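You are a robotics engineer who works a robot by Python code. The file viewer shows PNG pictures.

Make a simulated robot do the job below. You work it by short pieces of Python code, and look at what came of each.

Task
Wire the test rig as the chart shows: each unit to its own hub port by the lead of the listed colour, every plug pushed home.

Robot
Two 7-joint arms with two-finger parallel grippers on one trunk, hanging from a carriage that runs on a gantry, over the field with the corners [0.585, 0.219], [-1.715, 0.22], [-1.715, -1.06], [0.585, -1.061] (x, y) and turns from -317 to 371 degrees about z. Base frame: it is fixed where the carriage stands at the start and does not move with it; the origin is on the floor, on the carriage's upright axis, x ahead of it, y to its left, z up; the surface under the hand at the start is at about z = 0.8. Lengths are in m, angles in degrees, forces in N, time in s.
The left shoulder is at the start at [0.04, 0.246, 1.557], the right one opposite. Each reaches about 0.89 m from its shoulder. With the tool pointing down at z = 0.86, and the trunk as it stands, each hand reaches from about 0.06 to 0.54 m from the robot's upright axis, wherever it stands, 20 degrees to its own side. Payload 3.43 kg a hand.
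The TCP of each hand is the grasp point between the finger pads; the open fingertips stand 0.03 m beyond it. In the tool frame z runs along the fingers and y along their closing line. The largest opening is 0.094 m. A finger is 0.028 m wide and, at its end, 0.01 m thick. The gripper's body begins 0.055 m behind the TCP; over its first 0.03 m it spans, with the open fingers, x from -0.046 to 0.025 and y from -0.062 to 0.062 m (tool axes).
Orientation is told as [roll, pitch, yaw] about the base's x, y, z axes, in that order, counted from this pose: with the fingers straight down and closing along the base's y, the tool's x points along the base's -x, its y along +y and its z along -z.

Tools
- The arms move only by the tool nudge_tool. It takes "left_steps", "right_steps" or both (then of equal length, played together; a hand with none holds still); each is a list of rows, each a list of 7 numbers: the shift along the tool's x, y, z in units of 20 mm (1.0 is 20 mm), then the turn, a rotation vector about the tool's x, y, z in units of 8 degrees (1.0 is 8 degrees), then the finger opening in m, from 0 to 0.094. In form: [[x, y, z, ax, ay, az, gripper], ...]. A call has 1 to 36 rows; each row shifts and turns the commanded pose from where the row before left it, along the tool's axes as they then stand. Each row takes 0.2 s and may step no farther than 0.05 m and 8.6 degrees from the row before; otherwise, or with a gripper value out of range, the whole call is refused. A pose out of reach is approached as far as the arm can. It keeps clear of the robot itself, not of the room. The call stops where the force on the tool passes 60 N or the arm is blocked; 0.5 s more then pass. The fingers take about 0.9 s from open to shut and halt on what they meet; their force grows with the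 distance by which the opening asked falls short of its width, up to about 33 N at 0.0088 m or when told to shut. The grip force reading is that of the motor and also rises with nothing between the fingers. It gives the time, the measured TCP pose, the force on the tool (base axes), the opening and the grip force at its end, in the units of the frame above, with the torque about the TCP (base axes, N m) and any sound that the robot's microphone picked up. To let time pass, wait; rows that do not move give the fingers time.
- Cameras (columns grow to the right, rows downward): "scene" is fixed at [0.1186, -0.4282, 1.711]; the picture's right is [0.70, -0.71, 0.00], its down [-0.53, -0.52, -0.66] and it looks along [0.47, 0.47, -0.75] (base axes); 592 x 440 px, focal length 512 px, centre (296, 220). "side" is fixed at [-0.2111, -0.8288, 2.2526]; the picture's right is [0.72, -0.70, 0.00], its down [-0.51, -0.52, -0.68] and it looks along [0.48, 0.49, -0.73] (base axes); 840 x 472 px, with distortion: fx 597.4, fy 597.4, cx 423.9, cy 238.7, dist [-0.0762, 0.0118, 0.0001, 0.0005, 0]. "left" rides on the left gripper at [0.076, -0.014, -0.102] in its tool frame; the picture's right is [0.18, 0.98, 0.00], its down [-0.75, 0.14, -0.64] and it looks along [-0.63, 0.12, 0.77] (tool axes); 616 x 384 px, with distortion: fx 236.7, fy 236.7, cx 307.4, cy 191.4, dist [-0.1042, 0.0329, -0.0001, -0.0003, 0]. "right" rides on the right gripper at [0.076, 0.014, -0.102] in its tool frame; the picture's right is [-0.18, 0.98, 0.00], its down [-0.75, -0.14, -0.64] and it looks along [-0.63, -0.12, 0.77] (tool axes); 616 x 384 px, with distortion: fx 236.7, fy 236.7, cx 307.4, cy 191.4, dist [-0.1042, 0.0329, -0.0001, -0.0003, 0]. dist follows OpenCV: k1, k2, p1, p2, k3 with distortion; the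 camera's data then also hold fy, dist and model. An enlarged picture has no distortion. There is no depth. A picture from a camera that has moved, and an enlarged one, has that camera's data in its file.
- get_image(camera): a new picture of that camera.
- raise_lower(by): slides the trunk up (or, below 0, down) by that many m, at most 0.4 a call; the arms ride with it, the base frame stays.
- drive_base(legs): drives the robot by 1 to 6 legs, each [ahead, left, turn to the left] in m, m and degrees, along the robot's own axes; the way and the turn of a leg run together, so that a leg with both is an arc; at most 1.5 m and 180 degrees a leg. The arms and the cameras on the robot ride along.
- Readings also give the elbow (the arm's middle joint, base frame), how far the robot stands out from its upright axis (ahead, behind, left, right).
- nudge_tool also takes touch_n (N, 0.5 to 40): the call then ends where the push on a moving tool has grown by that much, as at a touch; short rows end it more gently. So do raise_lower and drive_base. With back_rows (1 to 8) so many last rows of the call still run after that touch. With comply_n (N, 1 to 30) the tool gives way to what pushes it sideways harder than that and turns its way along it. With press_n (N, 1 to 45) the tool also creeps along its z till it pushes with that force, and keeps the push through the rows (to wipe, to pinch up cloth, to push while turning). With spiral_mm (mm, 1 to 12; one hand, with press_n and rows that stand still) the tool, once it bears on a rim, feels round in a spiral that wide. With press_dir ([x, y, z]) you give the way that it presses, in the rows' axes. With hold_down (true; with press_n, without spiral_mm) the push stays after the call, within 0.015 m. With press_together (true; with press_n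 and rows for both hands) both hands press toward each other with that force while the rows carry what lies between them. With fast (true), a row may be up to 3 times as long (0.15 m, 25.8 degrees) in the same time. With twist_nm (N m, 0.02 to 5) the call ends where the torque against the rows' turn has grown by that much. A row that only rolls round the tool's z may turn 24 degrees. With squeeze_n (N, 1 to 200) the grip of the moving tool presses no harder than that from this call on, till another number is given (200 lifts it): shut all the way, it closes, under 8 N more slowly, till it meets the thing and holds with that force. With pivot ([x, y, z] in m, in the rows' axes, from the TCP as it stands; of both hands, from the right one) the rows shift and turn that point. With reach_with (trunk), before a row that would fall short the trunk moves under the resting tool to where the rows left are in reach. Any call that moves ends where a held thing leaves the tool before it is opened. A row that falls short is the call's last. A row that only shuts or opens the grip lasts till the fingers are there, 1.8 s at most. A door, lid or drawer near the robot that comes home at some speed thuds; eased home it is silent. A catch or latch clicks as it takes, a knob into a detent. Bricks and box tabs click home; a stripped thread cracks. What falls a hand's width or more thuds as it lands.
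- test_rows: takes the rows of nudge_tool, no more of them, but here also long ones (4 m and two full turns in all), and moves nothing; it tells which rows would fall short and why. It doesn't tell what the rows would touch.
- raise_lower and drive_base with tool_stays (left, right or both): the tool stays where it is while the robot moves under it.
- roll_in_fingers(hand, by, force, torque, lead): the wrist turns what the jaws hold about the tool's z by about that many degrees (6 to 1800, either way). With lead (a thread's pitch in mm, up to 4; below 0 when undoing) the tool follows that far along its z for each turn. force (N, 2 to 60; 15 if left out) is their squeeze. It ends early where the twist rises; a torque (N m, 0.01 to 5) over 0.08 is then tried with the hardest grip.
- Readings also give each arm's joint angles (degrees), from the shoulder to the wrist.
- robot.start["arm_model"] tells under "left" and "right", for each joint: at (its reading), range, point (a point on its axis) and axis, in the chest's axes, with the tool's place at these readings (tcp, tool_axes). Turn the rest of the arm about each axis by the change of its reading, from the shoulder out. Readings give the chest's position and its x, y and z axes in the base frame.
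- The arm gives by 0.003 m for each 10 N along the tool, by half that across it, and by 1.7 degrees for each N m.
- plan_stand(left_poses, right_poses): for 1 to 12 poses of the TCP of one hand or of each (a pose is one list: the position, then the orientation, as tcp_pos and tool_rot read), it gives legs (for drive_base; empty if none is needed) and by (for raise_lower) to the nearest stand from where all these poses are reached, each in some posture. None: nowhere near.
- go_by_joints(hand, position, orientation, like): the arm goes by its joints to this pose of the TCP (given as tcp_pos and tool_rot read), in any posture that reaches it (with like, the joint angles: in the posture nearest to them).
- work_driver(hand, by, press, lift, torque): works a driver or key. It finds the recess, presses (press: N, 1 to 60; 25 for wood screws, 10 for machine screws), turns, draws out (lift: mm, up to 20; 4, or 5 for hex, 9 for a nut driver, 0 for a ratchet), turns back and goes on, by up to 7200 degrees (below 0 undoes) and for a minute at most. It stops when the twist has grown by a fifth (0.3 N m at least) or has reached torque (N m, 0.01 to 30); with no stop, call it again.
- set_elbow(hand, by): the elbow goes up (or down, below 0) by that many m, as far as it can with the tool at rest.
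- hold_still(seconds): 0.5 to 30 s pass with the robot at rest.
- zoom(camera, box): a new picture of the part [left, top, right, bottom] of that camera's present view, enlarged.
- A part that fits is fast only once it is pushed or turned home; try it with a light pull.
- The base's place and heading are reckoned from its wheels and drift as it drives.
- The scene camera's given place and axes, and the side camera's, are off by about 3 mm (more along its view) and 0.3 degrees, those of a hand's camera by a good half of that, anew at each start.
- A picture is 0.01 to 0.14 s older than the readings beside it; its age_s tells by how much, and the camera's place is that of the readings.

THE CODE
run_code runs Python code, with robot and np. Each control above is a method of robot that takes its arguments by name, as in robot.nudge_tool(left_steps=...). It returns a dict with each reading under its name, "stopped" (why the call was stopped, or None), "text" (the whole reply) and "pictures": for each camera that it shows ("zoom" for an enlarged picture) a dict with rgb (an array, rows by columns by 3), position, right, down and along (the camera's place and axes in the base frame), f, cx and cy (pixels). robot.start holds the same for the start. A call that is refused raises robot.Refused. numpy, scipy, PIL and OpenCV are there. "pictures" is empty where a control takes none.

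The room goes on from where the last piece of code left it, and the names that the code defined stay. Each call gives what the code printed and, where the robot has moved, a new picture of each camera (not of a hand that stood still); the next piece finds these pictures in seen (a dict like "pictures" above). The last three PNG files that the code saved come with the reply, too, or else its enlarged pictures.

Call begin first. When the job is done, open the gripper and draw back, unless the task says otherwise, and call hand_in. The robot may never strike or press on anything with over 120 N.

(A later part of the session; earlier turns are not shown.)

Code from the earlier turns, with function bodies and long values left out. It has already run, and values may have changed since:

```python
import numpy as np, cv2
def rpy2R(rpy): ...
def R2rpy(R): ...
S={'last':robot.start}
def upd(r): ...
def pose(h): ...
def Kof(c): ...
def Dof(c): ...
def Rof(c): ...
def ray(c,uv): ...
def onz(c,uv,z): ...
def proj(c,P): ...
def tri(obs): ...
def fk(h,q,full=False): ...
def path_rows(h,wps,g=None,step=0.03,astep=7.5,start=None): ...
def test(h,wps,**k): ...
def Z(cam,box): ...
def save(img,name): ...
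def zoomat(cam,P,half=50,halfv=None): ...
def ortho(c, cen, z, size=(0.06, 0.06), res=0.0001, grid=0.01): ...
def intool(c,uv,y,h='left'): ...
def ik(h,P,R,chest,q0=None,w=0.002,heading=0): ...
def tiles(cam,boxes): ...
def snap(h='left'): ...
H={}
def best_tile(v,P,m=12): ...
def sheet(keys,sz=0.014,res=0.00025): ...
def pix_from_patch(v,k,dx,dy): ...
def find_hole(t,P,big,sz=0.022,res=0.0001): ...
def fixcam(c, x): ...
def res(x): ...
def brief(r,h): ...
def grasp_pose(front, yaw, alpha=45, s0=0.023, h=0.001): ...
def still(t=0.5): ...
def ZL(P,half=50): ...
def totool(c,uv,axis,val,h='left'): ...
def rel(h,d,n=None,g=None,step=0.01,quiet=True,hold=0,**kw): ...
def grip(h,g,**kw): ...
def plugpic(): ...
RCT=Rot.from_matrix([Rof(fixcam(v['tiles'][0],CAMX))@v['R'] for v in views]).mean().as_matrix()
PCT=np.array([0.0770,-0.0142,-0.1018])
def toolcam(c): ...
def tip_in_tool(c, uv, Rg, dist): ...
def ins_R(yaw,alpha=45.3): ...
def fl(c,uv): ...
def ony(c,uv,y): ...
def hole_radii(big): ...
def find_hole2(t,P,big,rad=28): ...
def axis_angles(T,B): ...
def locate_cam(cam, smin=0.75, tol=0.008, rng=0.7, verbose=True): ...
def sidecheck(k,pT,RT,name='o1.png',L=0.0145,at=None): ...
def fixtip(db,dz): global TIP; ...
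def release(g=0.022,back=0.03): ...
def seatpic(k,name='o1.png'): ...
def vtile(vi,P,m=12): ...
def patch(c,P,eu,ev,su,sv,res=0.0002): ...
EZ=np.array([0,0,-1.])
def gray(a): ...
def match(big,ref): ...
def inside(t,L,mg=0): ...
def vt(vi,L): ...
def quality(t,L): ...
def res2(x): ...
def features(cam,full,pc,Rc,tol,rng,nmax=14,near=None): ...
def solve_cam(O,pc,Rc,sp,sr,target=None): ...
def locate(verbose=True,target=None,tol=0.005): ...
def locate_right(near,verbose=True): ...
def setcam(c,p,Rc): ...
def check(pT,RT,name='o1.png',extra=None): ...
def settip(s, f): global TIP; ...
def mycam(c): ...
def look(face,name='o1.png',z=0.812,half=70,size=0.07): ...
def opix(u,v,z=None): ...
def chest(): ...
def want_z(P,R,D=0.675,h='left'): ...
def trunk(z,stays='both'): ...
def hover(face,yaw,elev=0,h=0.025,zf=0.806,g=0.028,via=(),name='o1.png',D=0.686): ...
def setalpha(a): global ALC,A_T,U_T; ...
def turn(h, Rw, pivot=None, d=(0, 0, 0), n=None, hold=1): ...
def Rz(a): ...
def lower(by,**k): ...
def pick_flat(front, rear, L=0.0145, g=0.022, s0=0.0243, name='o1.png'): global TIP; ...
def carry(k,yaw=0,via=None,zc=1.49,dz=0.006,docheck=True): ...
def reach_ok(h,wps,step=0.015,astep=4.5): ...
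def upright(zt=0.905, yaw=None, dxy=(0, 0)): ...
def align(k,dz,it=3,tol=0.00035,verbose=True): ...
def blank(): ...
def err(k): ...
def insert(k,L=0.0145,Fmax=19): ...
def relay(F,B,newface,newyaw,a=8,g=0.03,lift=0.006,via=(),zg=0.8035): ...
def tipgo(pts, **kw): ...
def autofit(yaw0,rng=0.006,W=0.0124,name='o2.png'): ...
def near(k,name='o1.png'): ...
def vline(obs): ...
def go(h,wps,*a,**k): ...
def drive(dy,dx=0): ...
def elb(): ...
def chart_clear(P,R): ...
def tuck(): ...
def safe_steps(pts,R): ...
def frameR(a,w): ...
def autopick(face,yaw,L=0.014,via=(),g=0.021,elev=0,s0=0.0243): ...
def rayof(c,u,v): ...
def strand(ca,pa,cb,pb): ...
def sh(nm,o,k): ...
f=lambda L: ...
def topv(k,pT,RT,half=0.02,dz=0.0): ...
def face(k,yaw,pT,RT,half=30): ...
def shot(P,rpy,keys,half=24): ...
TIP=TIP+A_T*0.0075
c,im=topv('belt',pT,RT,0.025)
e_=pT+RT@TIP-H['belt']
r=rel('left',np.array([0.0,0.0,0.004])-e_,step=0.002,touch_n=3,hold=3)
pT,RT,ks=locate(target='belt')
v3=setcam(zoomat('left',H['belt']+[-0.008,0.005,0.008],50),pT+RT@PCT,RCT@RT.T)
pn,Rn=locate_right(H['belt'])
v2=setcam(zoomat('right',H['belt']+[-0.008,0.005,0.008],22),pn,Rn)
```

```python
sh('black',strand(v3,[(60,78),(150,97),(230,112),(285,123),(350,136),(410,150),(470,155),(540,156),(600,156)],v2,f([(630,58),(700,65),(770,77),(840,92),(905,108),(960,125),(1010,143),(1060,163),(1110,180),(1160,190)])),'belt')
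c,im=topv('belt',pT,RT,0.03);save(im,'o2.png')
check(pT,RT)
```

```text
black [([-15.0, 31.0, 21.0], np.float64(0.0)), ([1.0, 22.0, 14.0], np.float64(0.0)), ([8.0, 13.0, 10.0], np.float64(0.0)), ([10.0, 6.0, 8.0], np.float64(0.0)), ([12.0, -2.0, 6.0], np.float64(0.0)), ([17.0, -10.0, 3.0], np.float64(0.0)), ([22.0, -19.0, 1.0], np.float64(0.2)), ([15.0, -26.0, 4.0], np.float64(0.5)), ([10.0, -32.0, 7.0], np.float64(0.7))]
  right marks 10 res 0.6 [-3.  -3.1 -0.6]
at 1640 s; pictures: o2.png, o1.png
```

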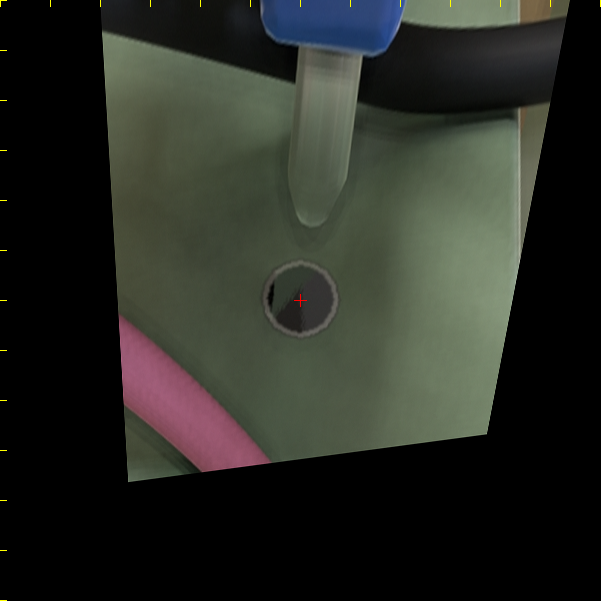

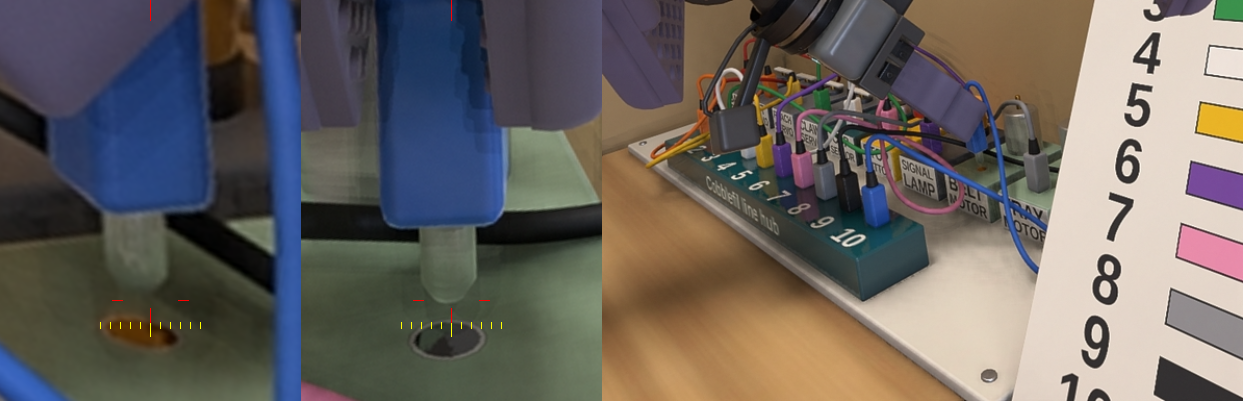

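```python
settip((137,294),(448,303))
ok=insert('belt',L=0.010);print(ok)
a=Z('left',[275,85,350,140]);e=zoomat('right',H['belt']+[0,0,0.012],18)
A=a['rgb'][::-1,::-1];E=e['rgb'][::-1,::-1]
save(np.hstack([cv2.resize(A,(int(A.shape[1]*440/A.shape[0]),440)),cv2.resize(E,(int(E.shape[1]*440/E.shape[0]),440))]),'o1.png')
```

```text
tip change [-1.2  0.5  0.4] miss 0.19 TIP [ 0.0229 -0.0008  0.0562]
  marks ['Lpower'] res 0.0 shift [-2.1 -1.6  0.2]
  marks ['Lbelt', 'Lpower'] res 0.0 shift [-0.9 -1.3  0.7]
  marks ['Lpower'] res 0.0 shift [-1.  -1.   0.9]
  marks ['Lpower'] res 0.0 shift [-1.4 -1.3  0.7]
  marks ['Lpower'] res 0.0 shift [-1.3 -1.2  0.8]
[[-0.6, -0.1, 3.9], [-0.9, 0.0, 2.6, -1.0], [-0.9, 0.0, 1.6, -0.2], [-0.2, 0.6, 0.5, -0.2], [0.4, -0.0, -0.5, -0.7], [0.9, -0.3, -1.8, 0.5], [0.9, -0.4, -2.6, 3.2], [0.4, -0.1, -4.0, 3.9]]
  marks ['Lpower'] res 0.0 shift [-1. -1.  1.]
  marks ['Lpower'] res 0.0 shift [-0.5 -0.7  1.3]
  marks ['Lpower'] res 0.0 shift [-1.  -1.1  1.1]
  marks ['Lpower'] res 0.0 shift [-1.2 -1.2  0.9]
  marks ['Lpower'] res 0.0 shift [-1.5 -1.5  0.9]
6.0mm/9N 8.8mm/8N 9.7mm/11N 9.7mm/14N 10.0mm/19N end [  1.1  -0.8 -10. ] [-2.5, -0.7, 19.2] []
True
at 1658 s; pictures: scene, left, side, o1.png
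```

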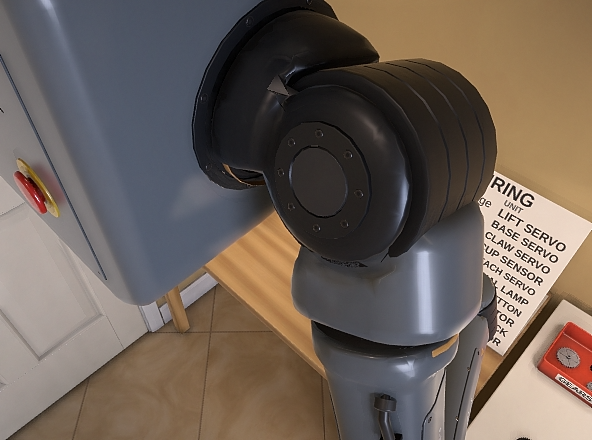

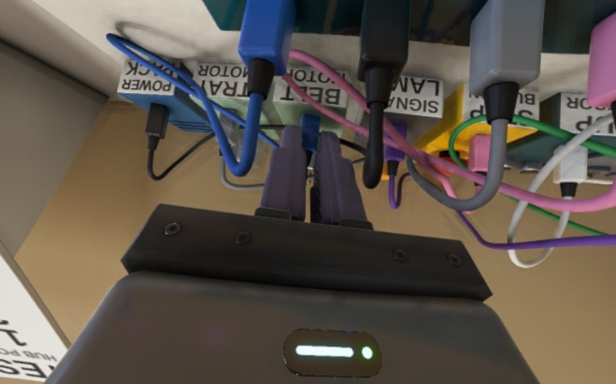

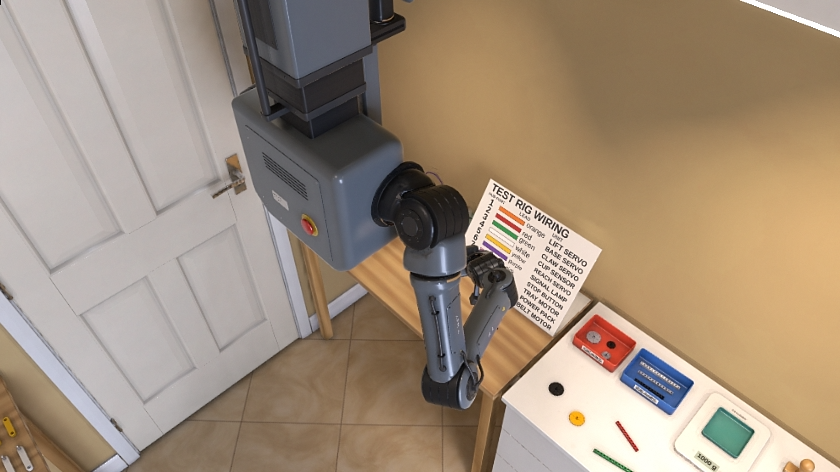

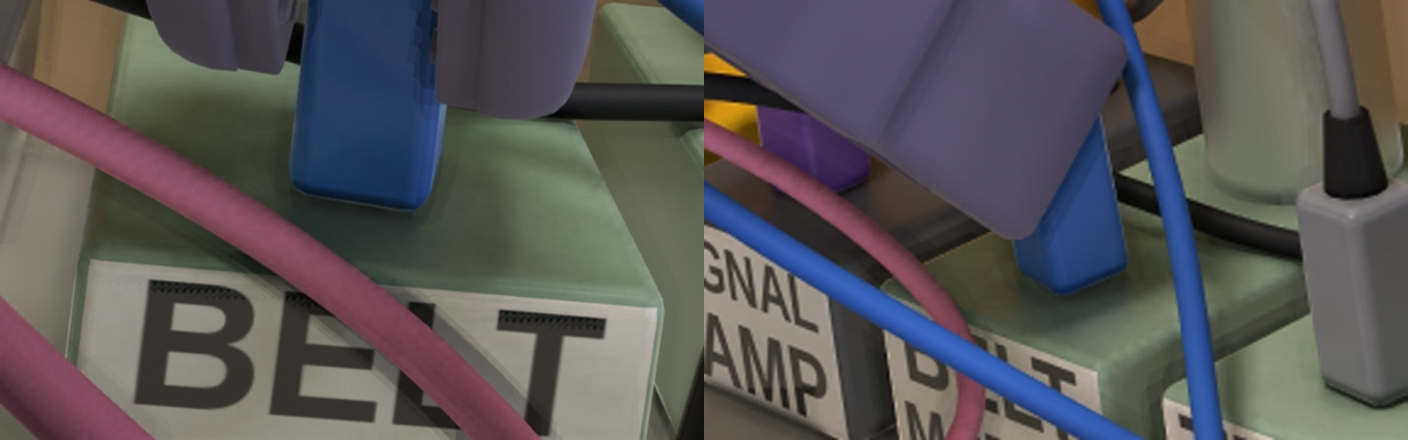

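```python
release(0.019)
r=go('left',[(pose('left')[0]+[-0.003,0,0.015],[0,-42,-10])],g=0.019,touch_n=6);still();brief(r,'left')
pT,RT,ks=locate()
save(np.hstack([face('lamp',0,pT,RT,40),face('belt',-12,pT,RT,40),face('tray',0,pT,RT,40),face('power',0,pT,RT,40)]),'o1.png')
```

```text
left t 1664.6 pos [0.798, 0.1659, 0.9142] rot [0.1, -42.5, -10.0] F [-0.5, -0.8, -0.3] M [-0.01, -0.06, 0.01] gap 0.0188 gf 0.1 stop None
left t 1664.6 pos [0.798, 0.1659, 0.9142] rot [0.1, -42.5, -10.0] F [-0.5, -0.8, -0.3] M [-0.01, -0.06, 0.01] gap 0.0188 gf 0.1 stop None
  marks ['Lbelt', 'Lpower', 'Lcup'] res 0.2 shift [-1.4 -0.7  1. ]
at 1665 s; pictures: scene, left, side, o1.png
```

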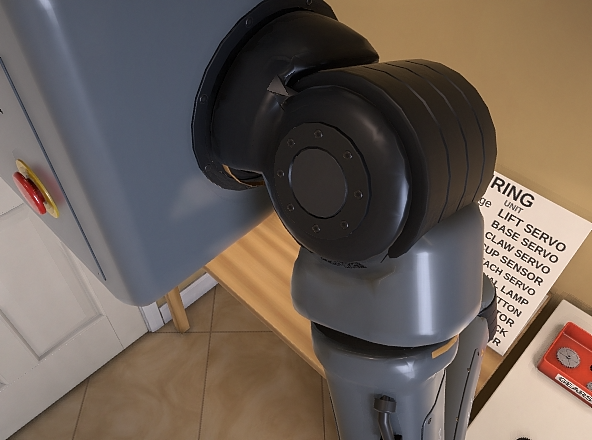

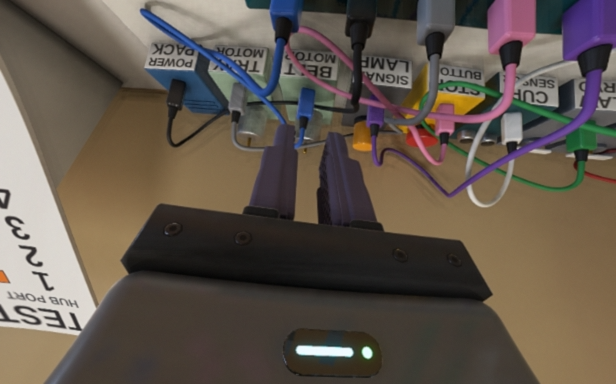

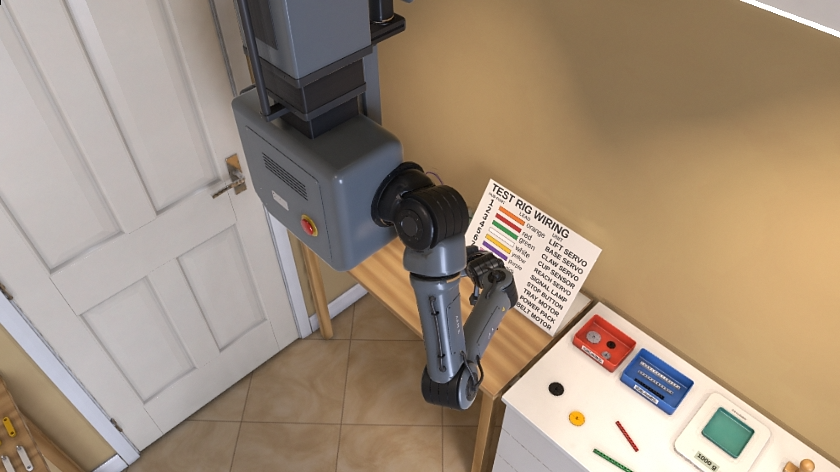

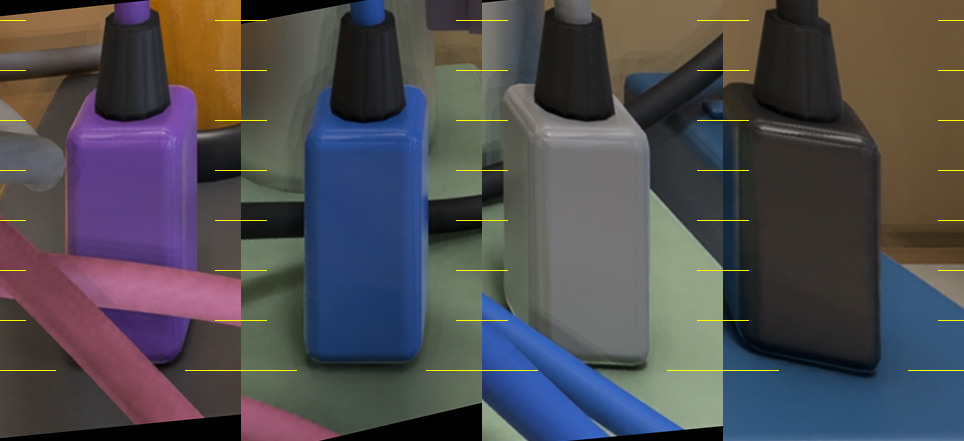

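```python
def facev(k,pT,RT,half=40):
    c=setcam(zoomat('left',H[k]+[0,0,0.013],half),pT+RT@PCT,RCT@RT.T)
    im=patch(c,H[k]+[-0.006,0,0.015],np.array([0,-1.,0]),EZ,0.0281,0.0461,0.0001)
    for z in range(0,36,5):
        y=380-z*10;cv2.line(im,(0,y),(20 if z else 60,y),(255,255,0),1);cv2.line(im,(260 if z else 220,y),(280,y),(255,255,0),1)
    cv2.putText(im,str(k),(8,450),cv2.FONT_HERSHEY_SIMPLEX,0.7,(255,255,255),2);return im
r=go('left',[([0.785,0.166,0.965],[0,-42,-5]),([0.775,0.31,0.965],[0,-42,0])],g=0.03,touch_n=4);still();elb()
pT,RT,ks=locate();I1=[facev(k,pT,RT) for k in ('stop','cup','claw')]
save(np.hstack(I1),'o1.png')
if S['last']['left_elbow'][1]<0.40:
    r=go('left',[([0.775,0.43,0.965],[0,-42,14])],g=0.03,touch_n=4);still();elb()
    pT,RT,ks=locate();I2=[facev(k,pT,RT) for k in ('claw','reach','lift','base')]
    save(np.hstack(I2),'o2.png')
```

```text
left t 1673.5 pos [0.7745, 0.3087, 0.9666] rot [-0.1, -41.9, -0.4] F [-0.1, -0.5, -0.4] M [0.03, 0.01, -0.02] gap 0.0299 gf 0.0 stop None
elbow [0.2998, 0.3142, 1.2059] [-6.1, 23.6, -1.3, 86.7, -18.4, -34.5, 28.9] [0.542, 0.104, 0.454, 0.451]
  marks ['Llamp'] res 0.0 shift [-0.9 -0.4  0.8]
left t 1679.2 pos [0.7744, 0.4309, 0.9665] rot [0.1, -41.6, 14.1] F [-0.6, -0.2, -0.1] M [0.0, -0.01, 0.02] gap 0.0299 gf 0.0 stop None
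elbow [0.3138, 0.3377, 1.2138] [-3.4, 26.3, 7.1, 77.8, -17.8, -33.3, 33.2] [0.548, 0.104, 0.535, 0.451]
  marks ['Llift', 'Lbase'] res 0.1 shift [-1.8 -0.1  0.7]
at 1680 s; pictures: scene, left, side, o1.png, o2.png
```

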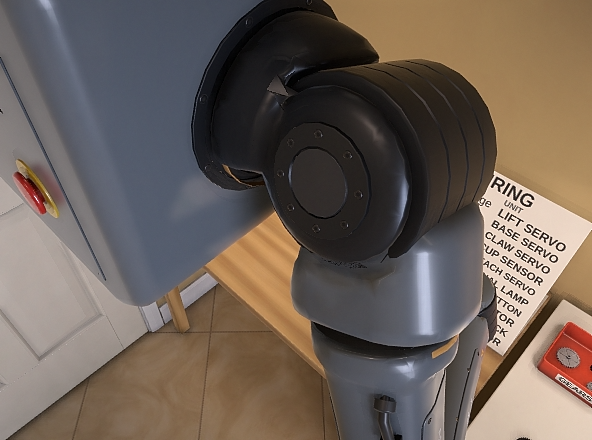

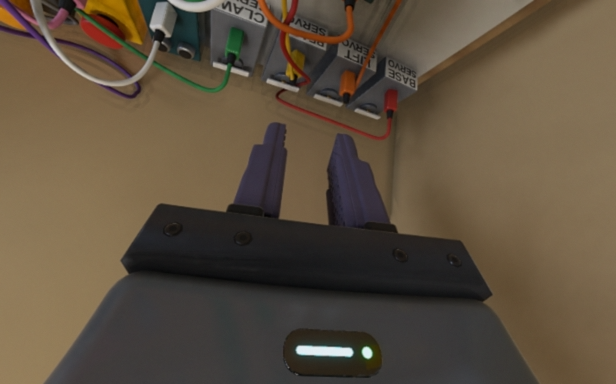

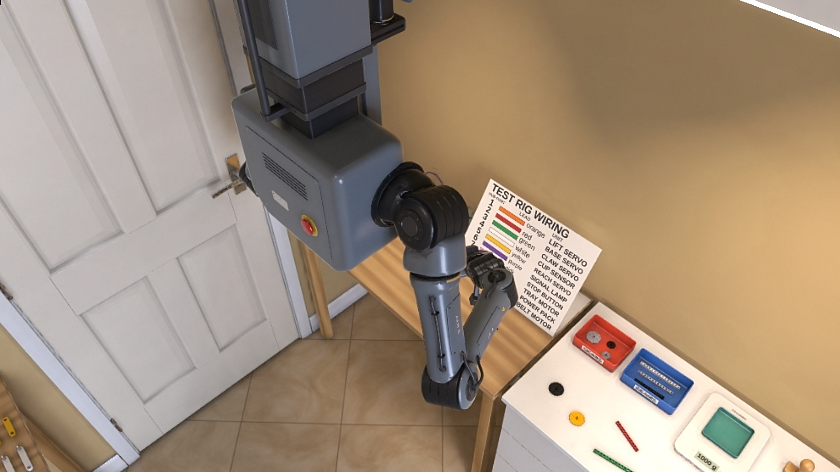

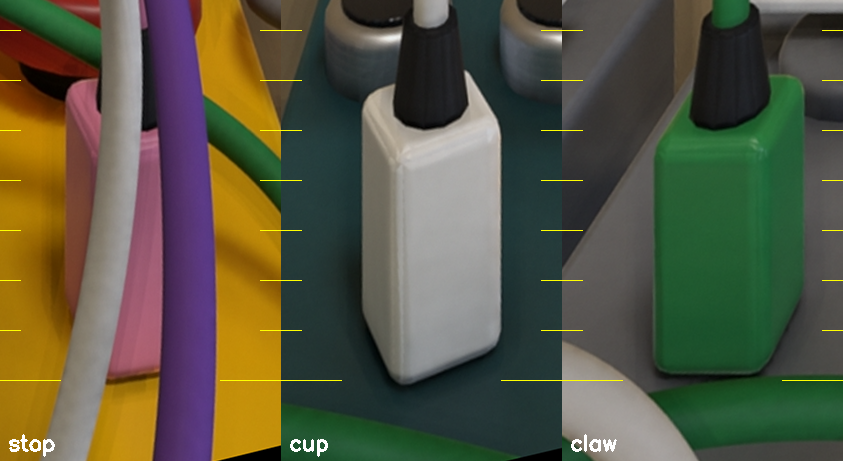

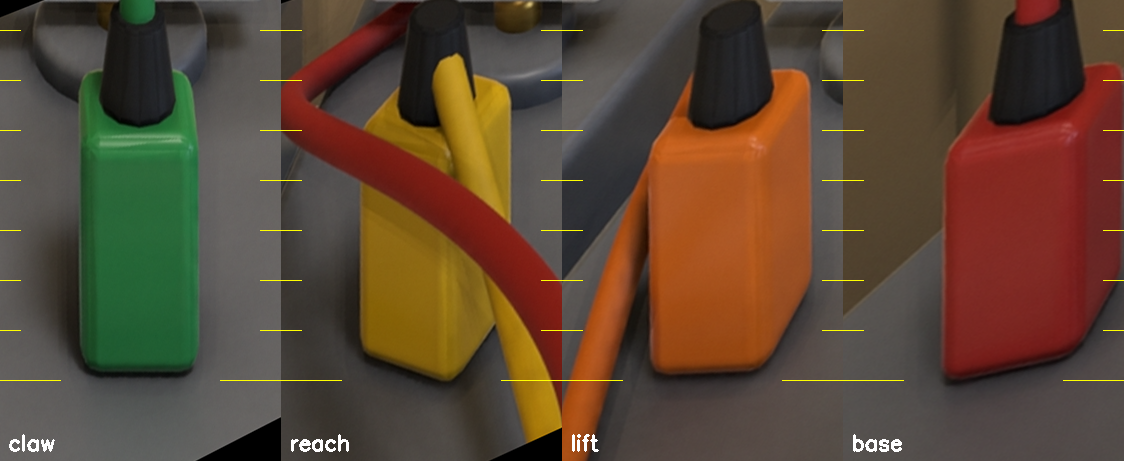

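```python
r=go('left',[([0.70,0.41,0.965],[0,-38,5]),([0.69,0.39,0.935],[0,-35,0])],g=0.03,touch_n=4);still();elb()
pT,RT,ks=locate();I1=[facev(k,pT,RT) for k in (1,2,3,4,5)]
save(np.hstack(I1),'o1.png')
r=go('left',[([0.69,0.21,0.935],[0,-35,0])],g=0.03,touch_n=4);still();elb()
pT,RT,ks=locate();I2=[facev(k,pT,RT) for k in (6,7,8,9,10)]
save(np.hstack(I2),'o2.png')
```

```text
left t 1684.7 pos [0.69, 0.3887, 0.934] rot [0.3, -35.0, 0.1] F [0.4, -0.5, -0.6] M [-0.01, -0.01, -0.02] gap 0.0299 gf 0.1 stop None
elbow [0.2562, 0.348, 1.2241] [-15.0, 28.5, 8.0, 85.5, -28.2, -30.4, 32.4] [0.457, 0.104, 0.533, 0.451]
  marks ['n3', 'n1', 'n4', 'n5', 'n6', 'n7', 'n8', 'n9'] res 0.2 shift [-1.  -1.1  0.8]
left t 1692.8 pos [0.6914, 0.2132, 0.9354] rot [0.1, -34.7, -0.1] F [-0.7, -0.2, -0.7] M [0.02, 0.0, -0.02] gap 0.0299 gf 0.0 stop None
elbow [0.2425, 0.2797, 1.2017] [-16.0, 18.7, -10.8, 97.0, -4.6, -43.7, 24.0] [0.456, 0.104, 0.418, 0.451]
  marks ['n8', 'n9', 'n7', 'n10', 'n6', 'n5', 'n4', 'n3'] res 0.4 shift [-1.4 -1.4  0. ]
at 1693 s; pictures: scene, left, side, o1.png, o2.png
```

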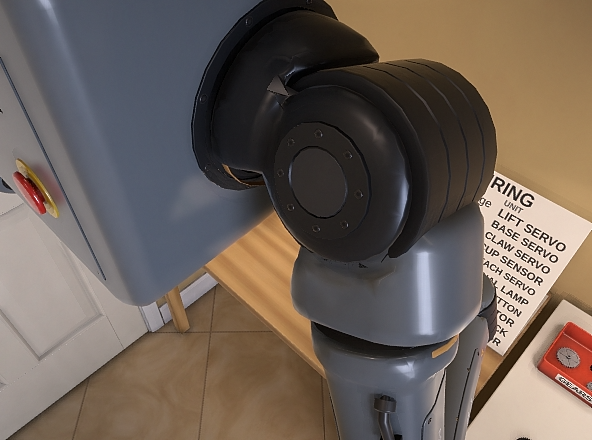

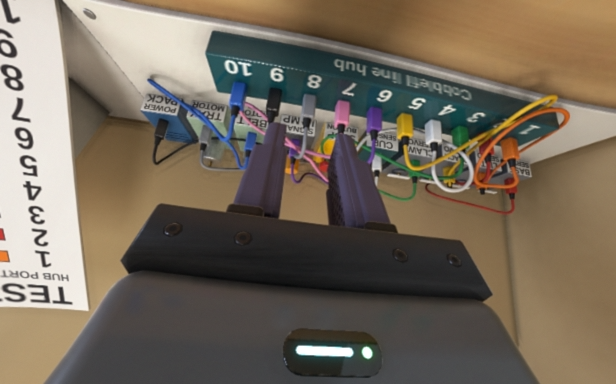

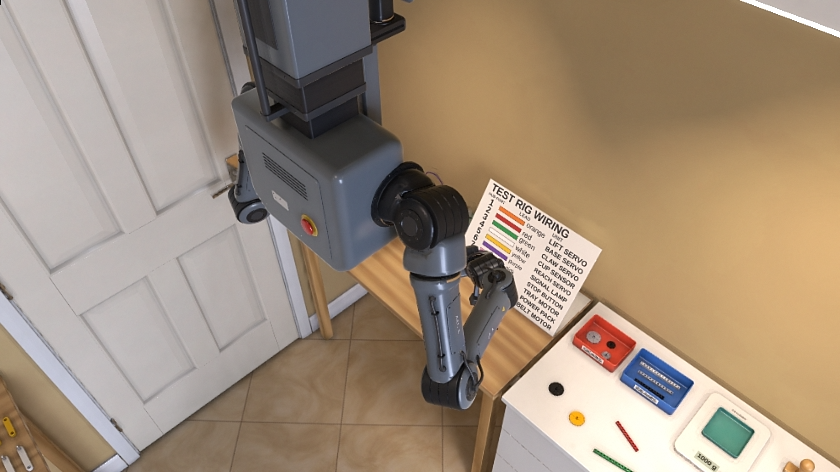

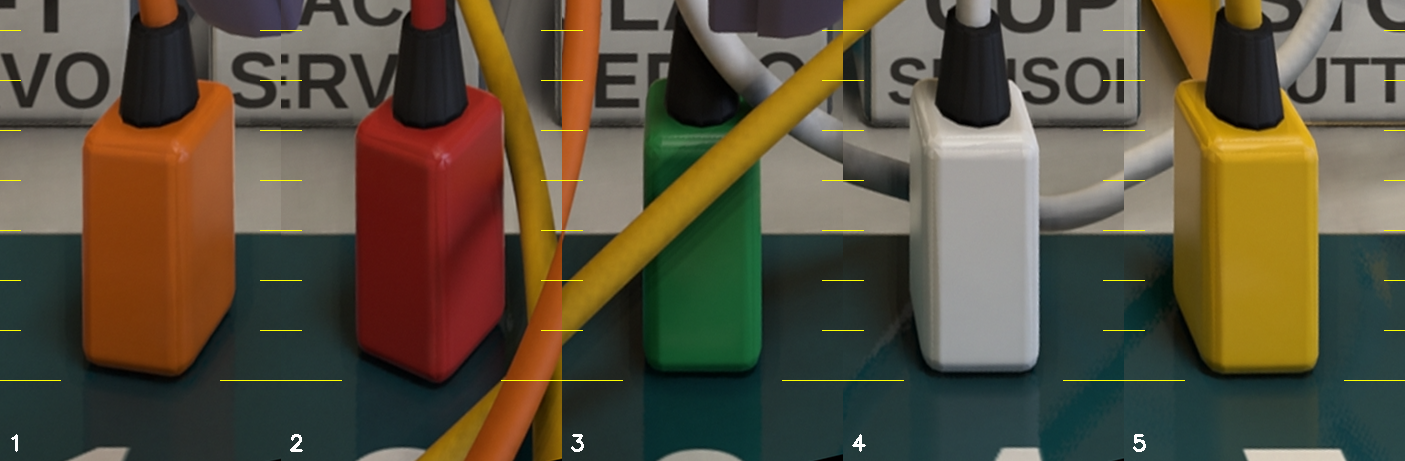

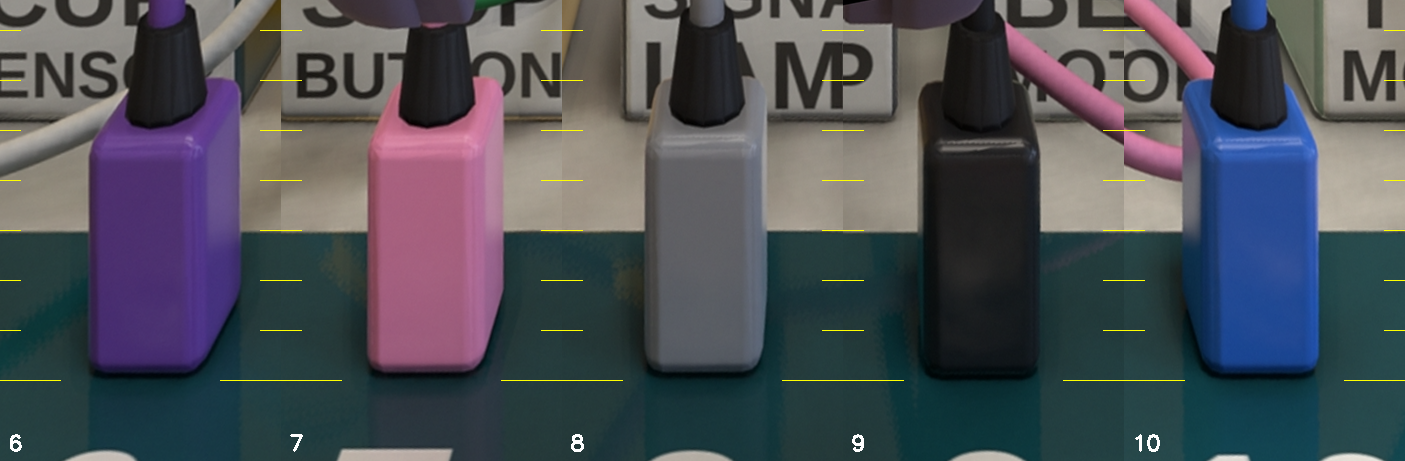

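```python
r=go('right',[([0.60,-0.28,1.08],[0,-40,35]),([0.60,-0.33,1.10],[0,-35,20])],g=0.094,quiet=True)
r=go('left',[([0.66,0.24,0.99],[0,-25,0]),([0.67,0.27,1.04],[0,-22,0])],g=0.094,touch_n=5);still();elb()
a=robot.zoom(camera='left',box=[95,0,545,215])['pictures']['zoom']['rgb'][::-1,::-1]
b=robot.zoom(camera='right',box=[215,0,495,215])['pictures']['zoom']['rgb'][::-1,::-1]
save(cv2.resize(a,None,fx=2,fy=2,interpolation=cv2.INTER_CUBIC),'o1.png');save(b,'o2.png')
```

```text
left t 1701.0 pos [0.669, 0.2685, 1.04] rot [-0.3, -22.1, 0.0] F [-0.4, -0.2, 0.5] M [0.0, 0.0, -0.01] gap 0.0939 gf 0.0 stop None
elbow [0.2804, 0.206, 1.1793] [-8.8, 2.2, 24.5, 110.6, -64.9, -73.9, 43.1] [0.431, 0.157, 0.444, 0.506]
at 1701 s; pictures: scene, right, left, side, o1.png, o2.png
```

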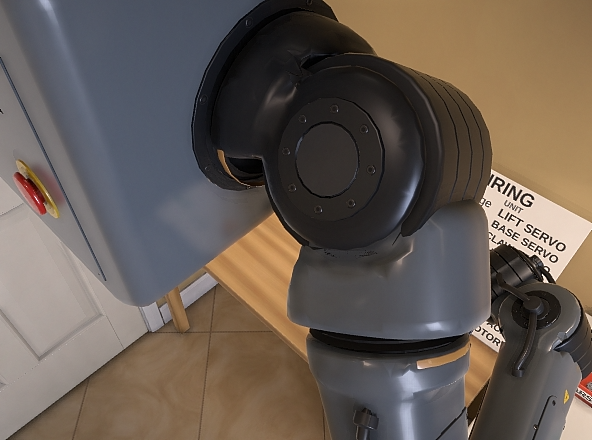

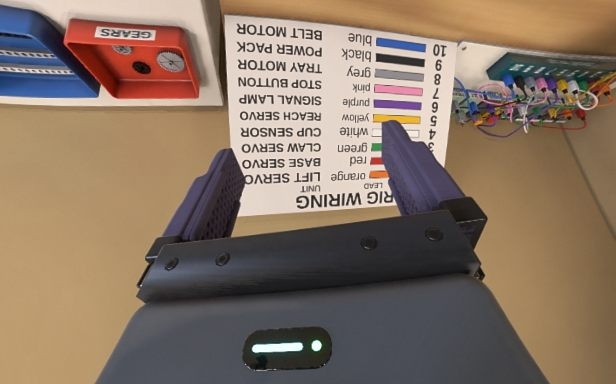

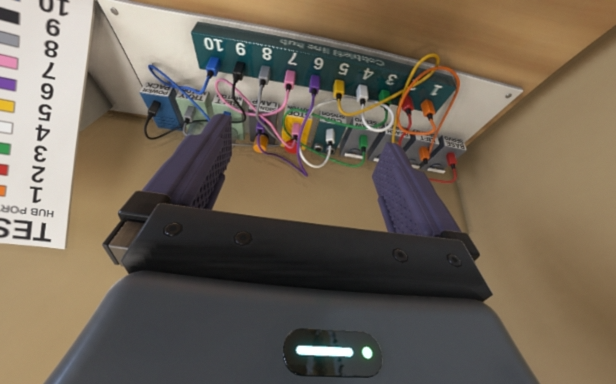

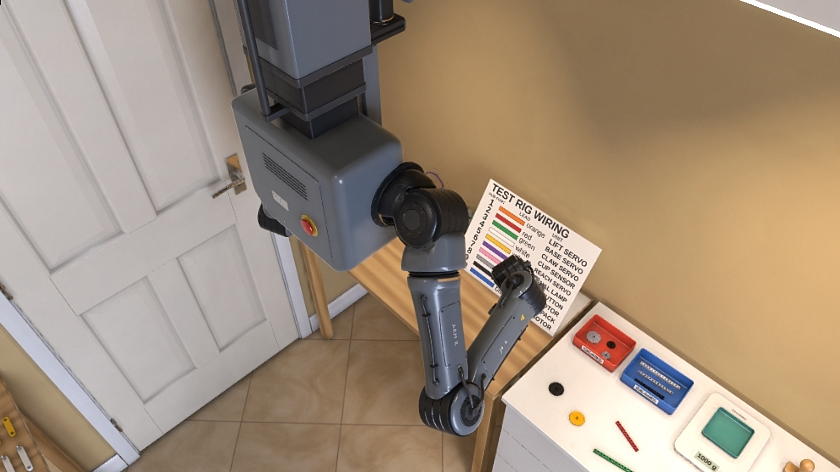

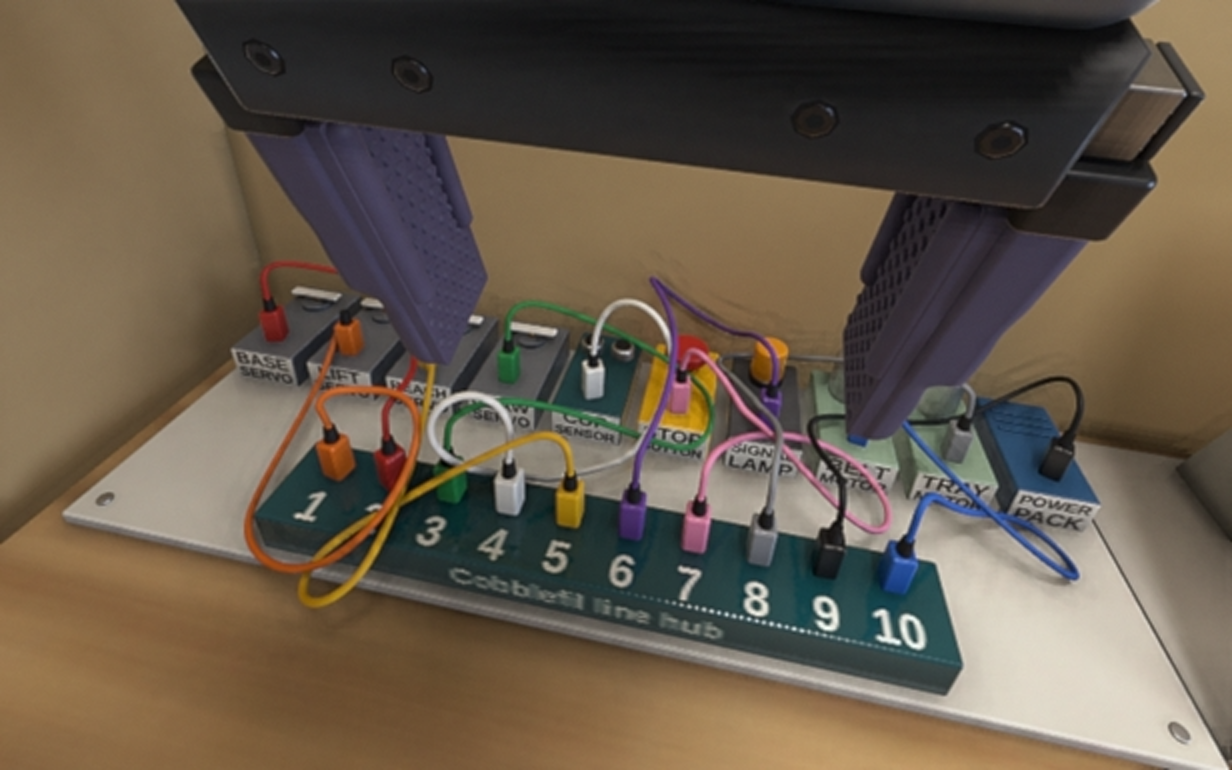

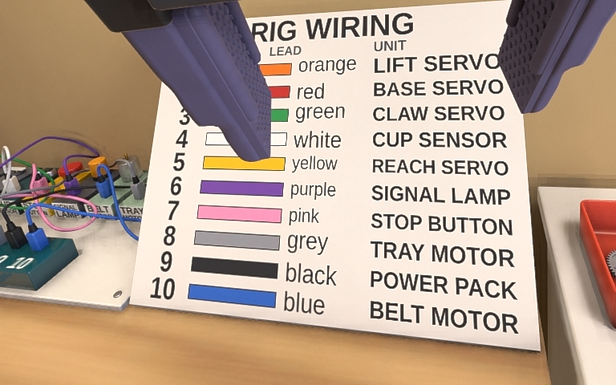

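```python
drive(0,-0.15)
r=upd(robot.hold_still(seconds=5));print(r['text'])
a=zoomat('left',[0.80,0.29,0.84],150,70)['rgb'][::-1,::-1]
save(cv2.resize(a,None,fx=2,fy=2,interpolation=cv2.INTER_CUBIC),'o1.png')
```

```text
base [0.1154, -0.064, 0.4] None
time_s: 1708.1
left_tcp_pos: [0.5195, 0.2679, 1.041]
left_tool_rot: [-0.3, -22.1, 0.0]
left_wrist_force: [0.5, 0.2, 0.0]
left_mean force: [-0.01, -0.09, -0.06]
left_moment: [-0.02, 0.0, -0.03]
left_finger_gap: 0.0939
left_finger_force: 0.1
left_joint angles: [-8.8, 2.2, 24.5, 110.7, -64.9, -73.9, 43.1]
left_elbow: [0.1318, 0.2034, 1.1809]
right_tcp_pos: [0.4489, -0.3329, 1.1005]
right_tool_rot: [0.0, -35.0, 20.0]
right_wrist_force: [-0.7, 0.2, 0.2]
right_mean force: [-0.13, 0.05, -0.07]
right_moment: [-0.02, -0.03, -0.03]
right_finger_gap: 0.0938
right_finger_force: 0.0
right_joint angles: [-33.0, 31.9, 9.3, 133.7, -49.3, -47.7, 53.3]
right_elbow: [0.0332, -0.4985, 1.2607]
trunk travel left (down, up): [-0.671, 0.11]
robot x, y, heading: [0.1176, -0.0666, 0.5]
stands out: [0.431, 0.157, 0.444, 0.506]
chest position: [0.1169, -0.0662, 1.5187]
chest axes: [[1.0, 0.0088, 0.0], [-0.0088, 1.0, 0.0], [0.0, 0.0, 1.0]]
stops so far: 1
at 1708 s; pictures: scene, right, left, side, o1.png
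```

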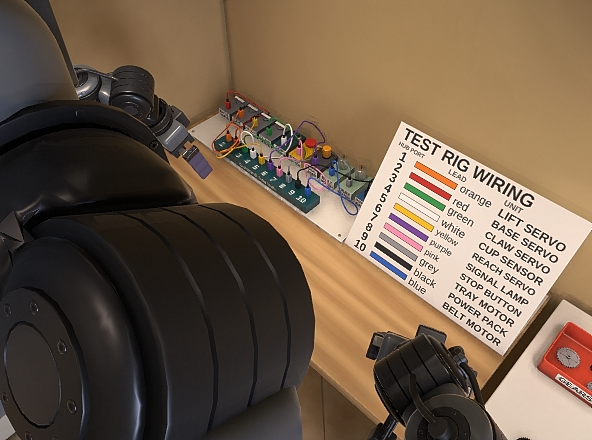

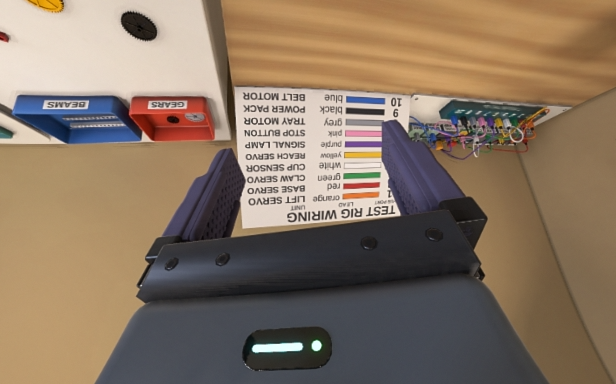

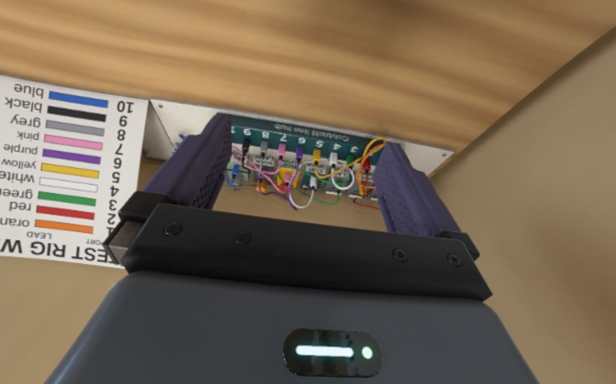

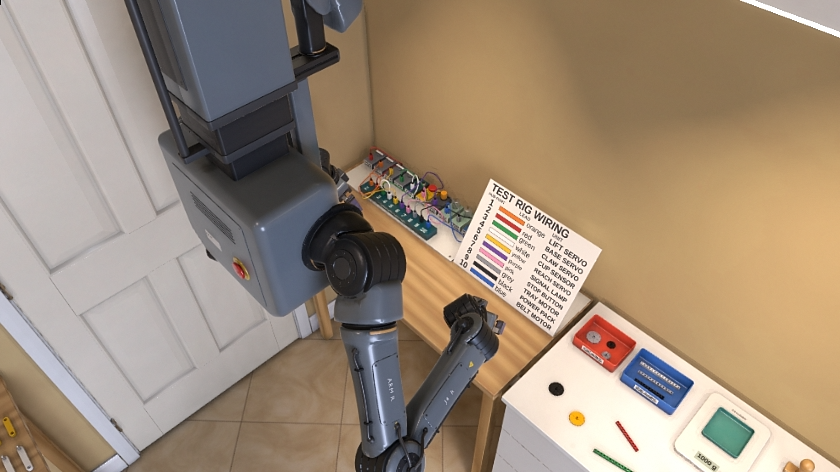

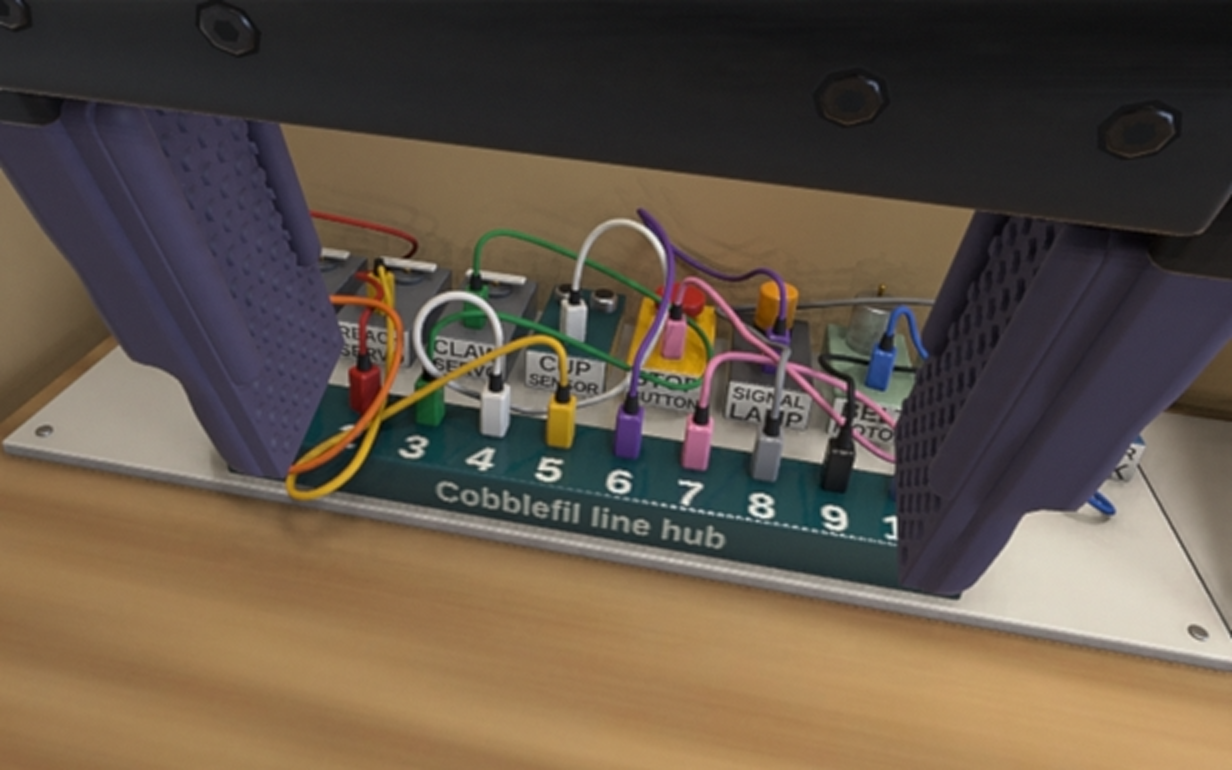

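Request:
hand_in()

```text
Handed in.
```

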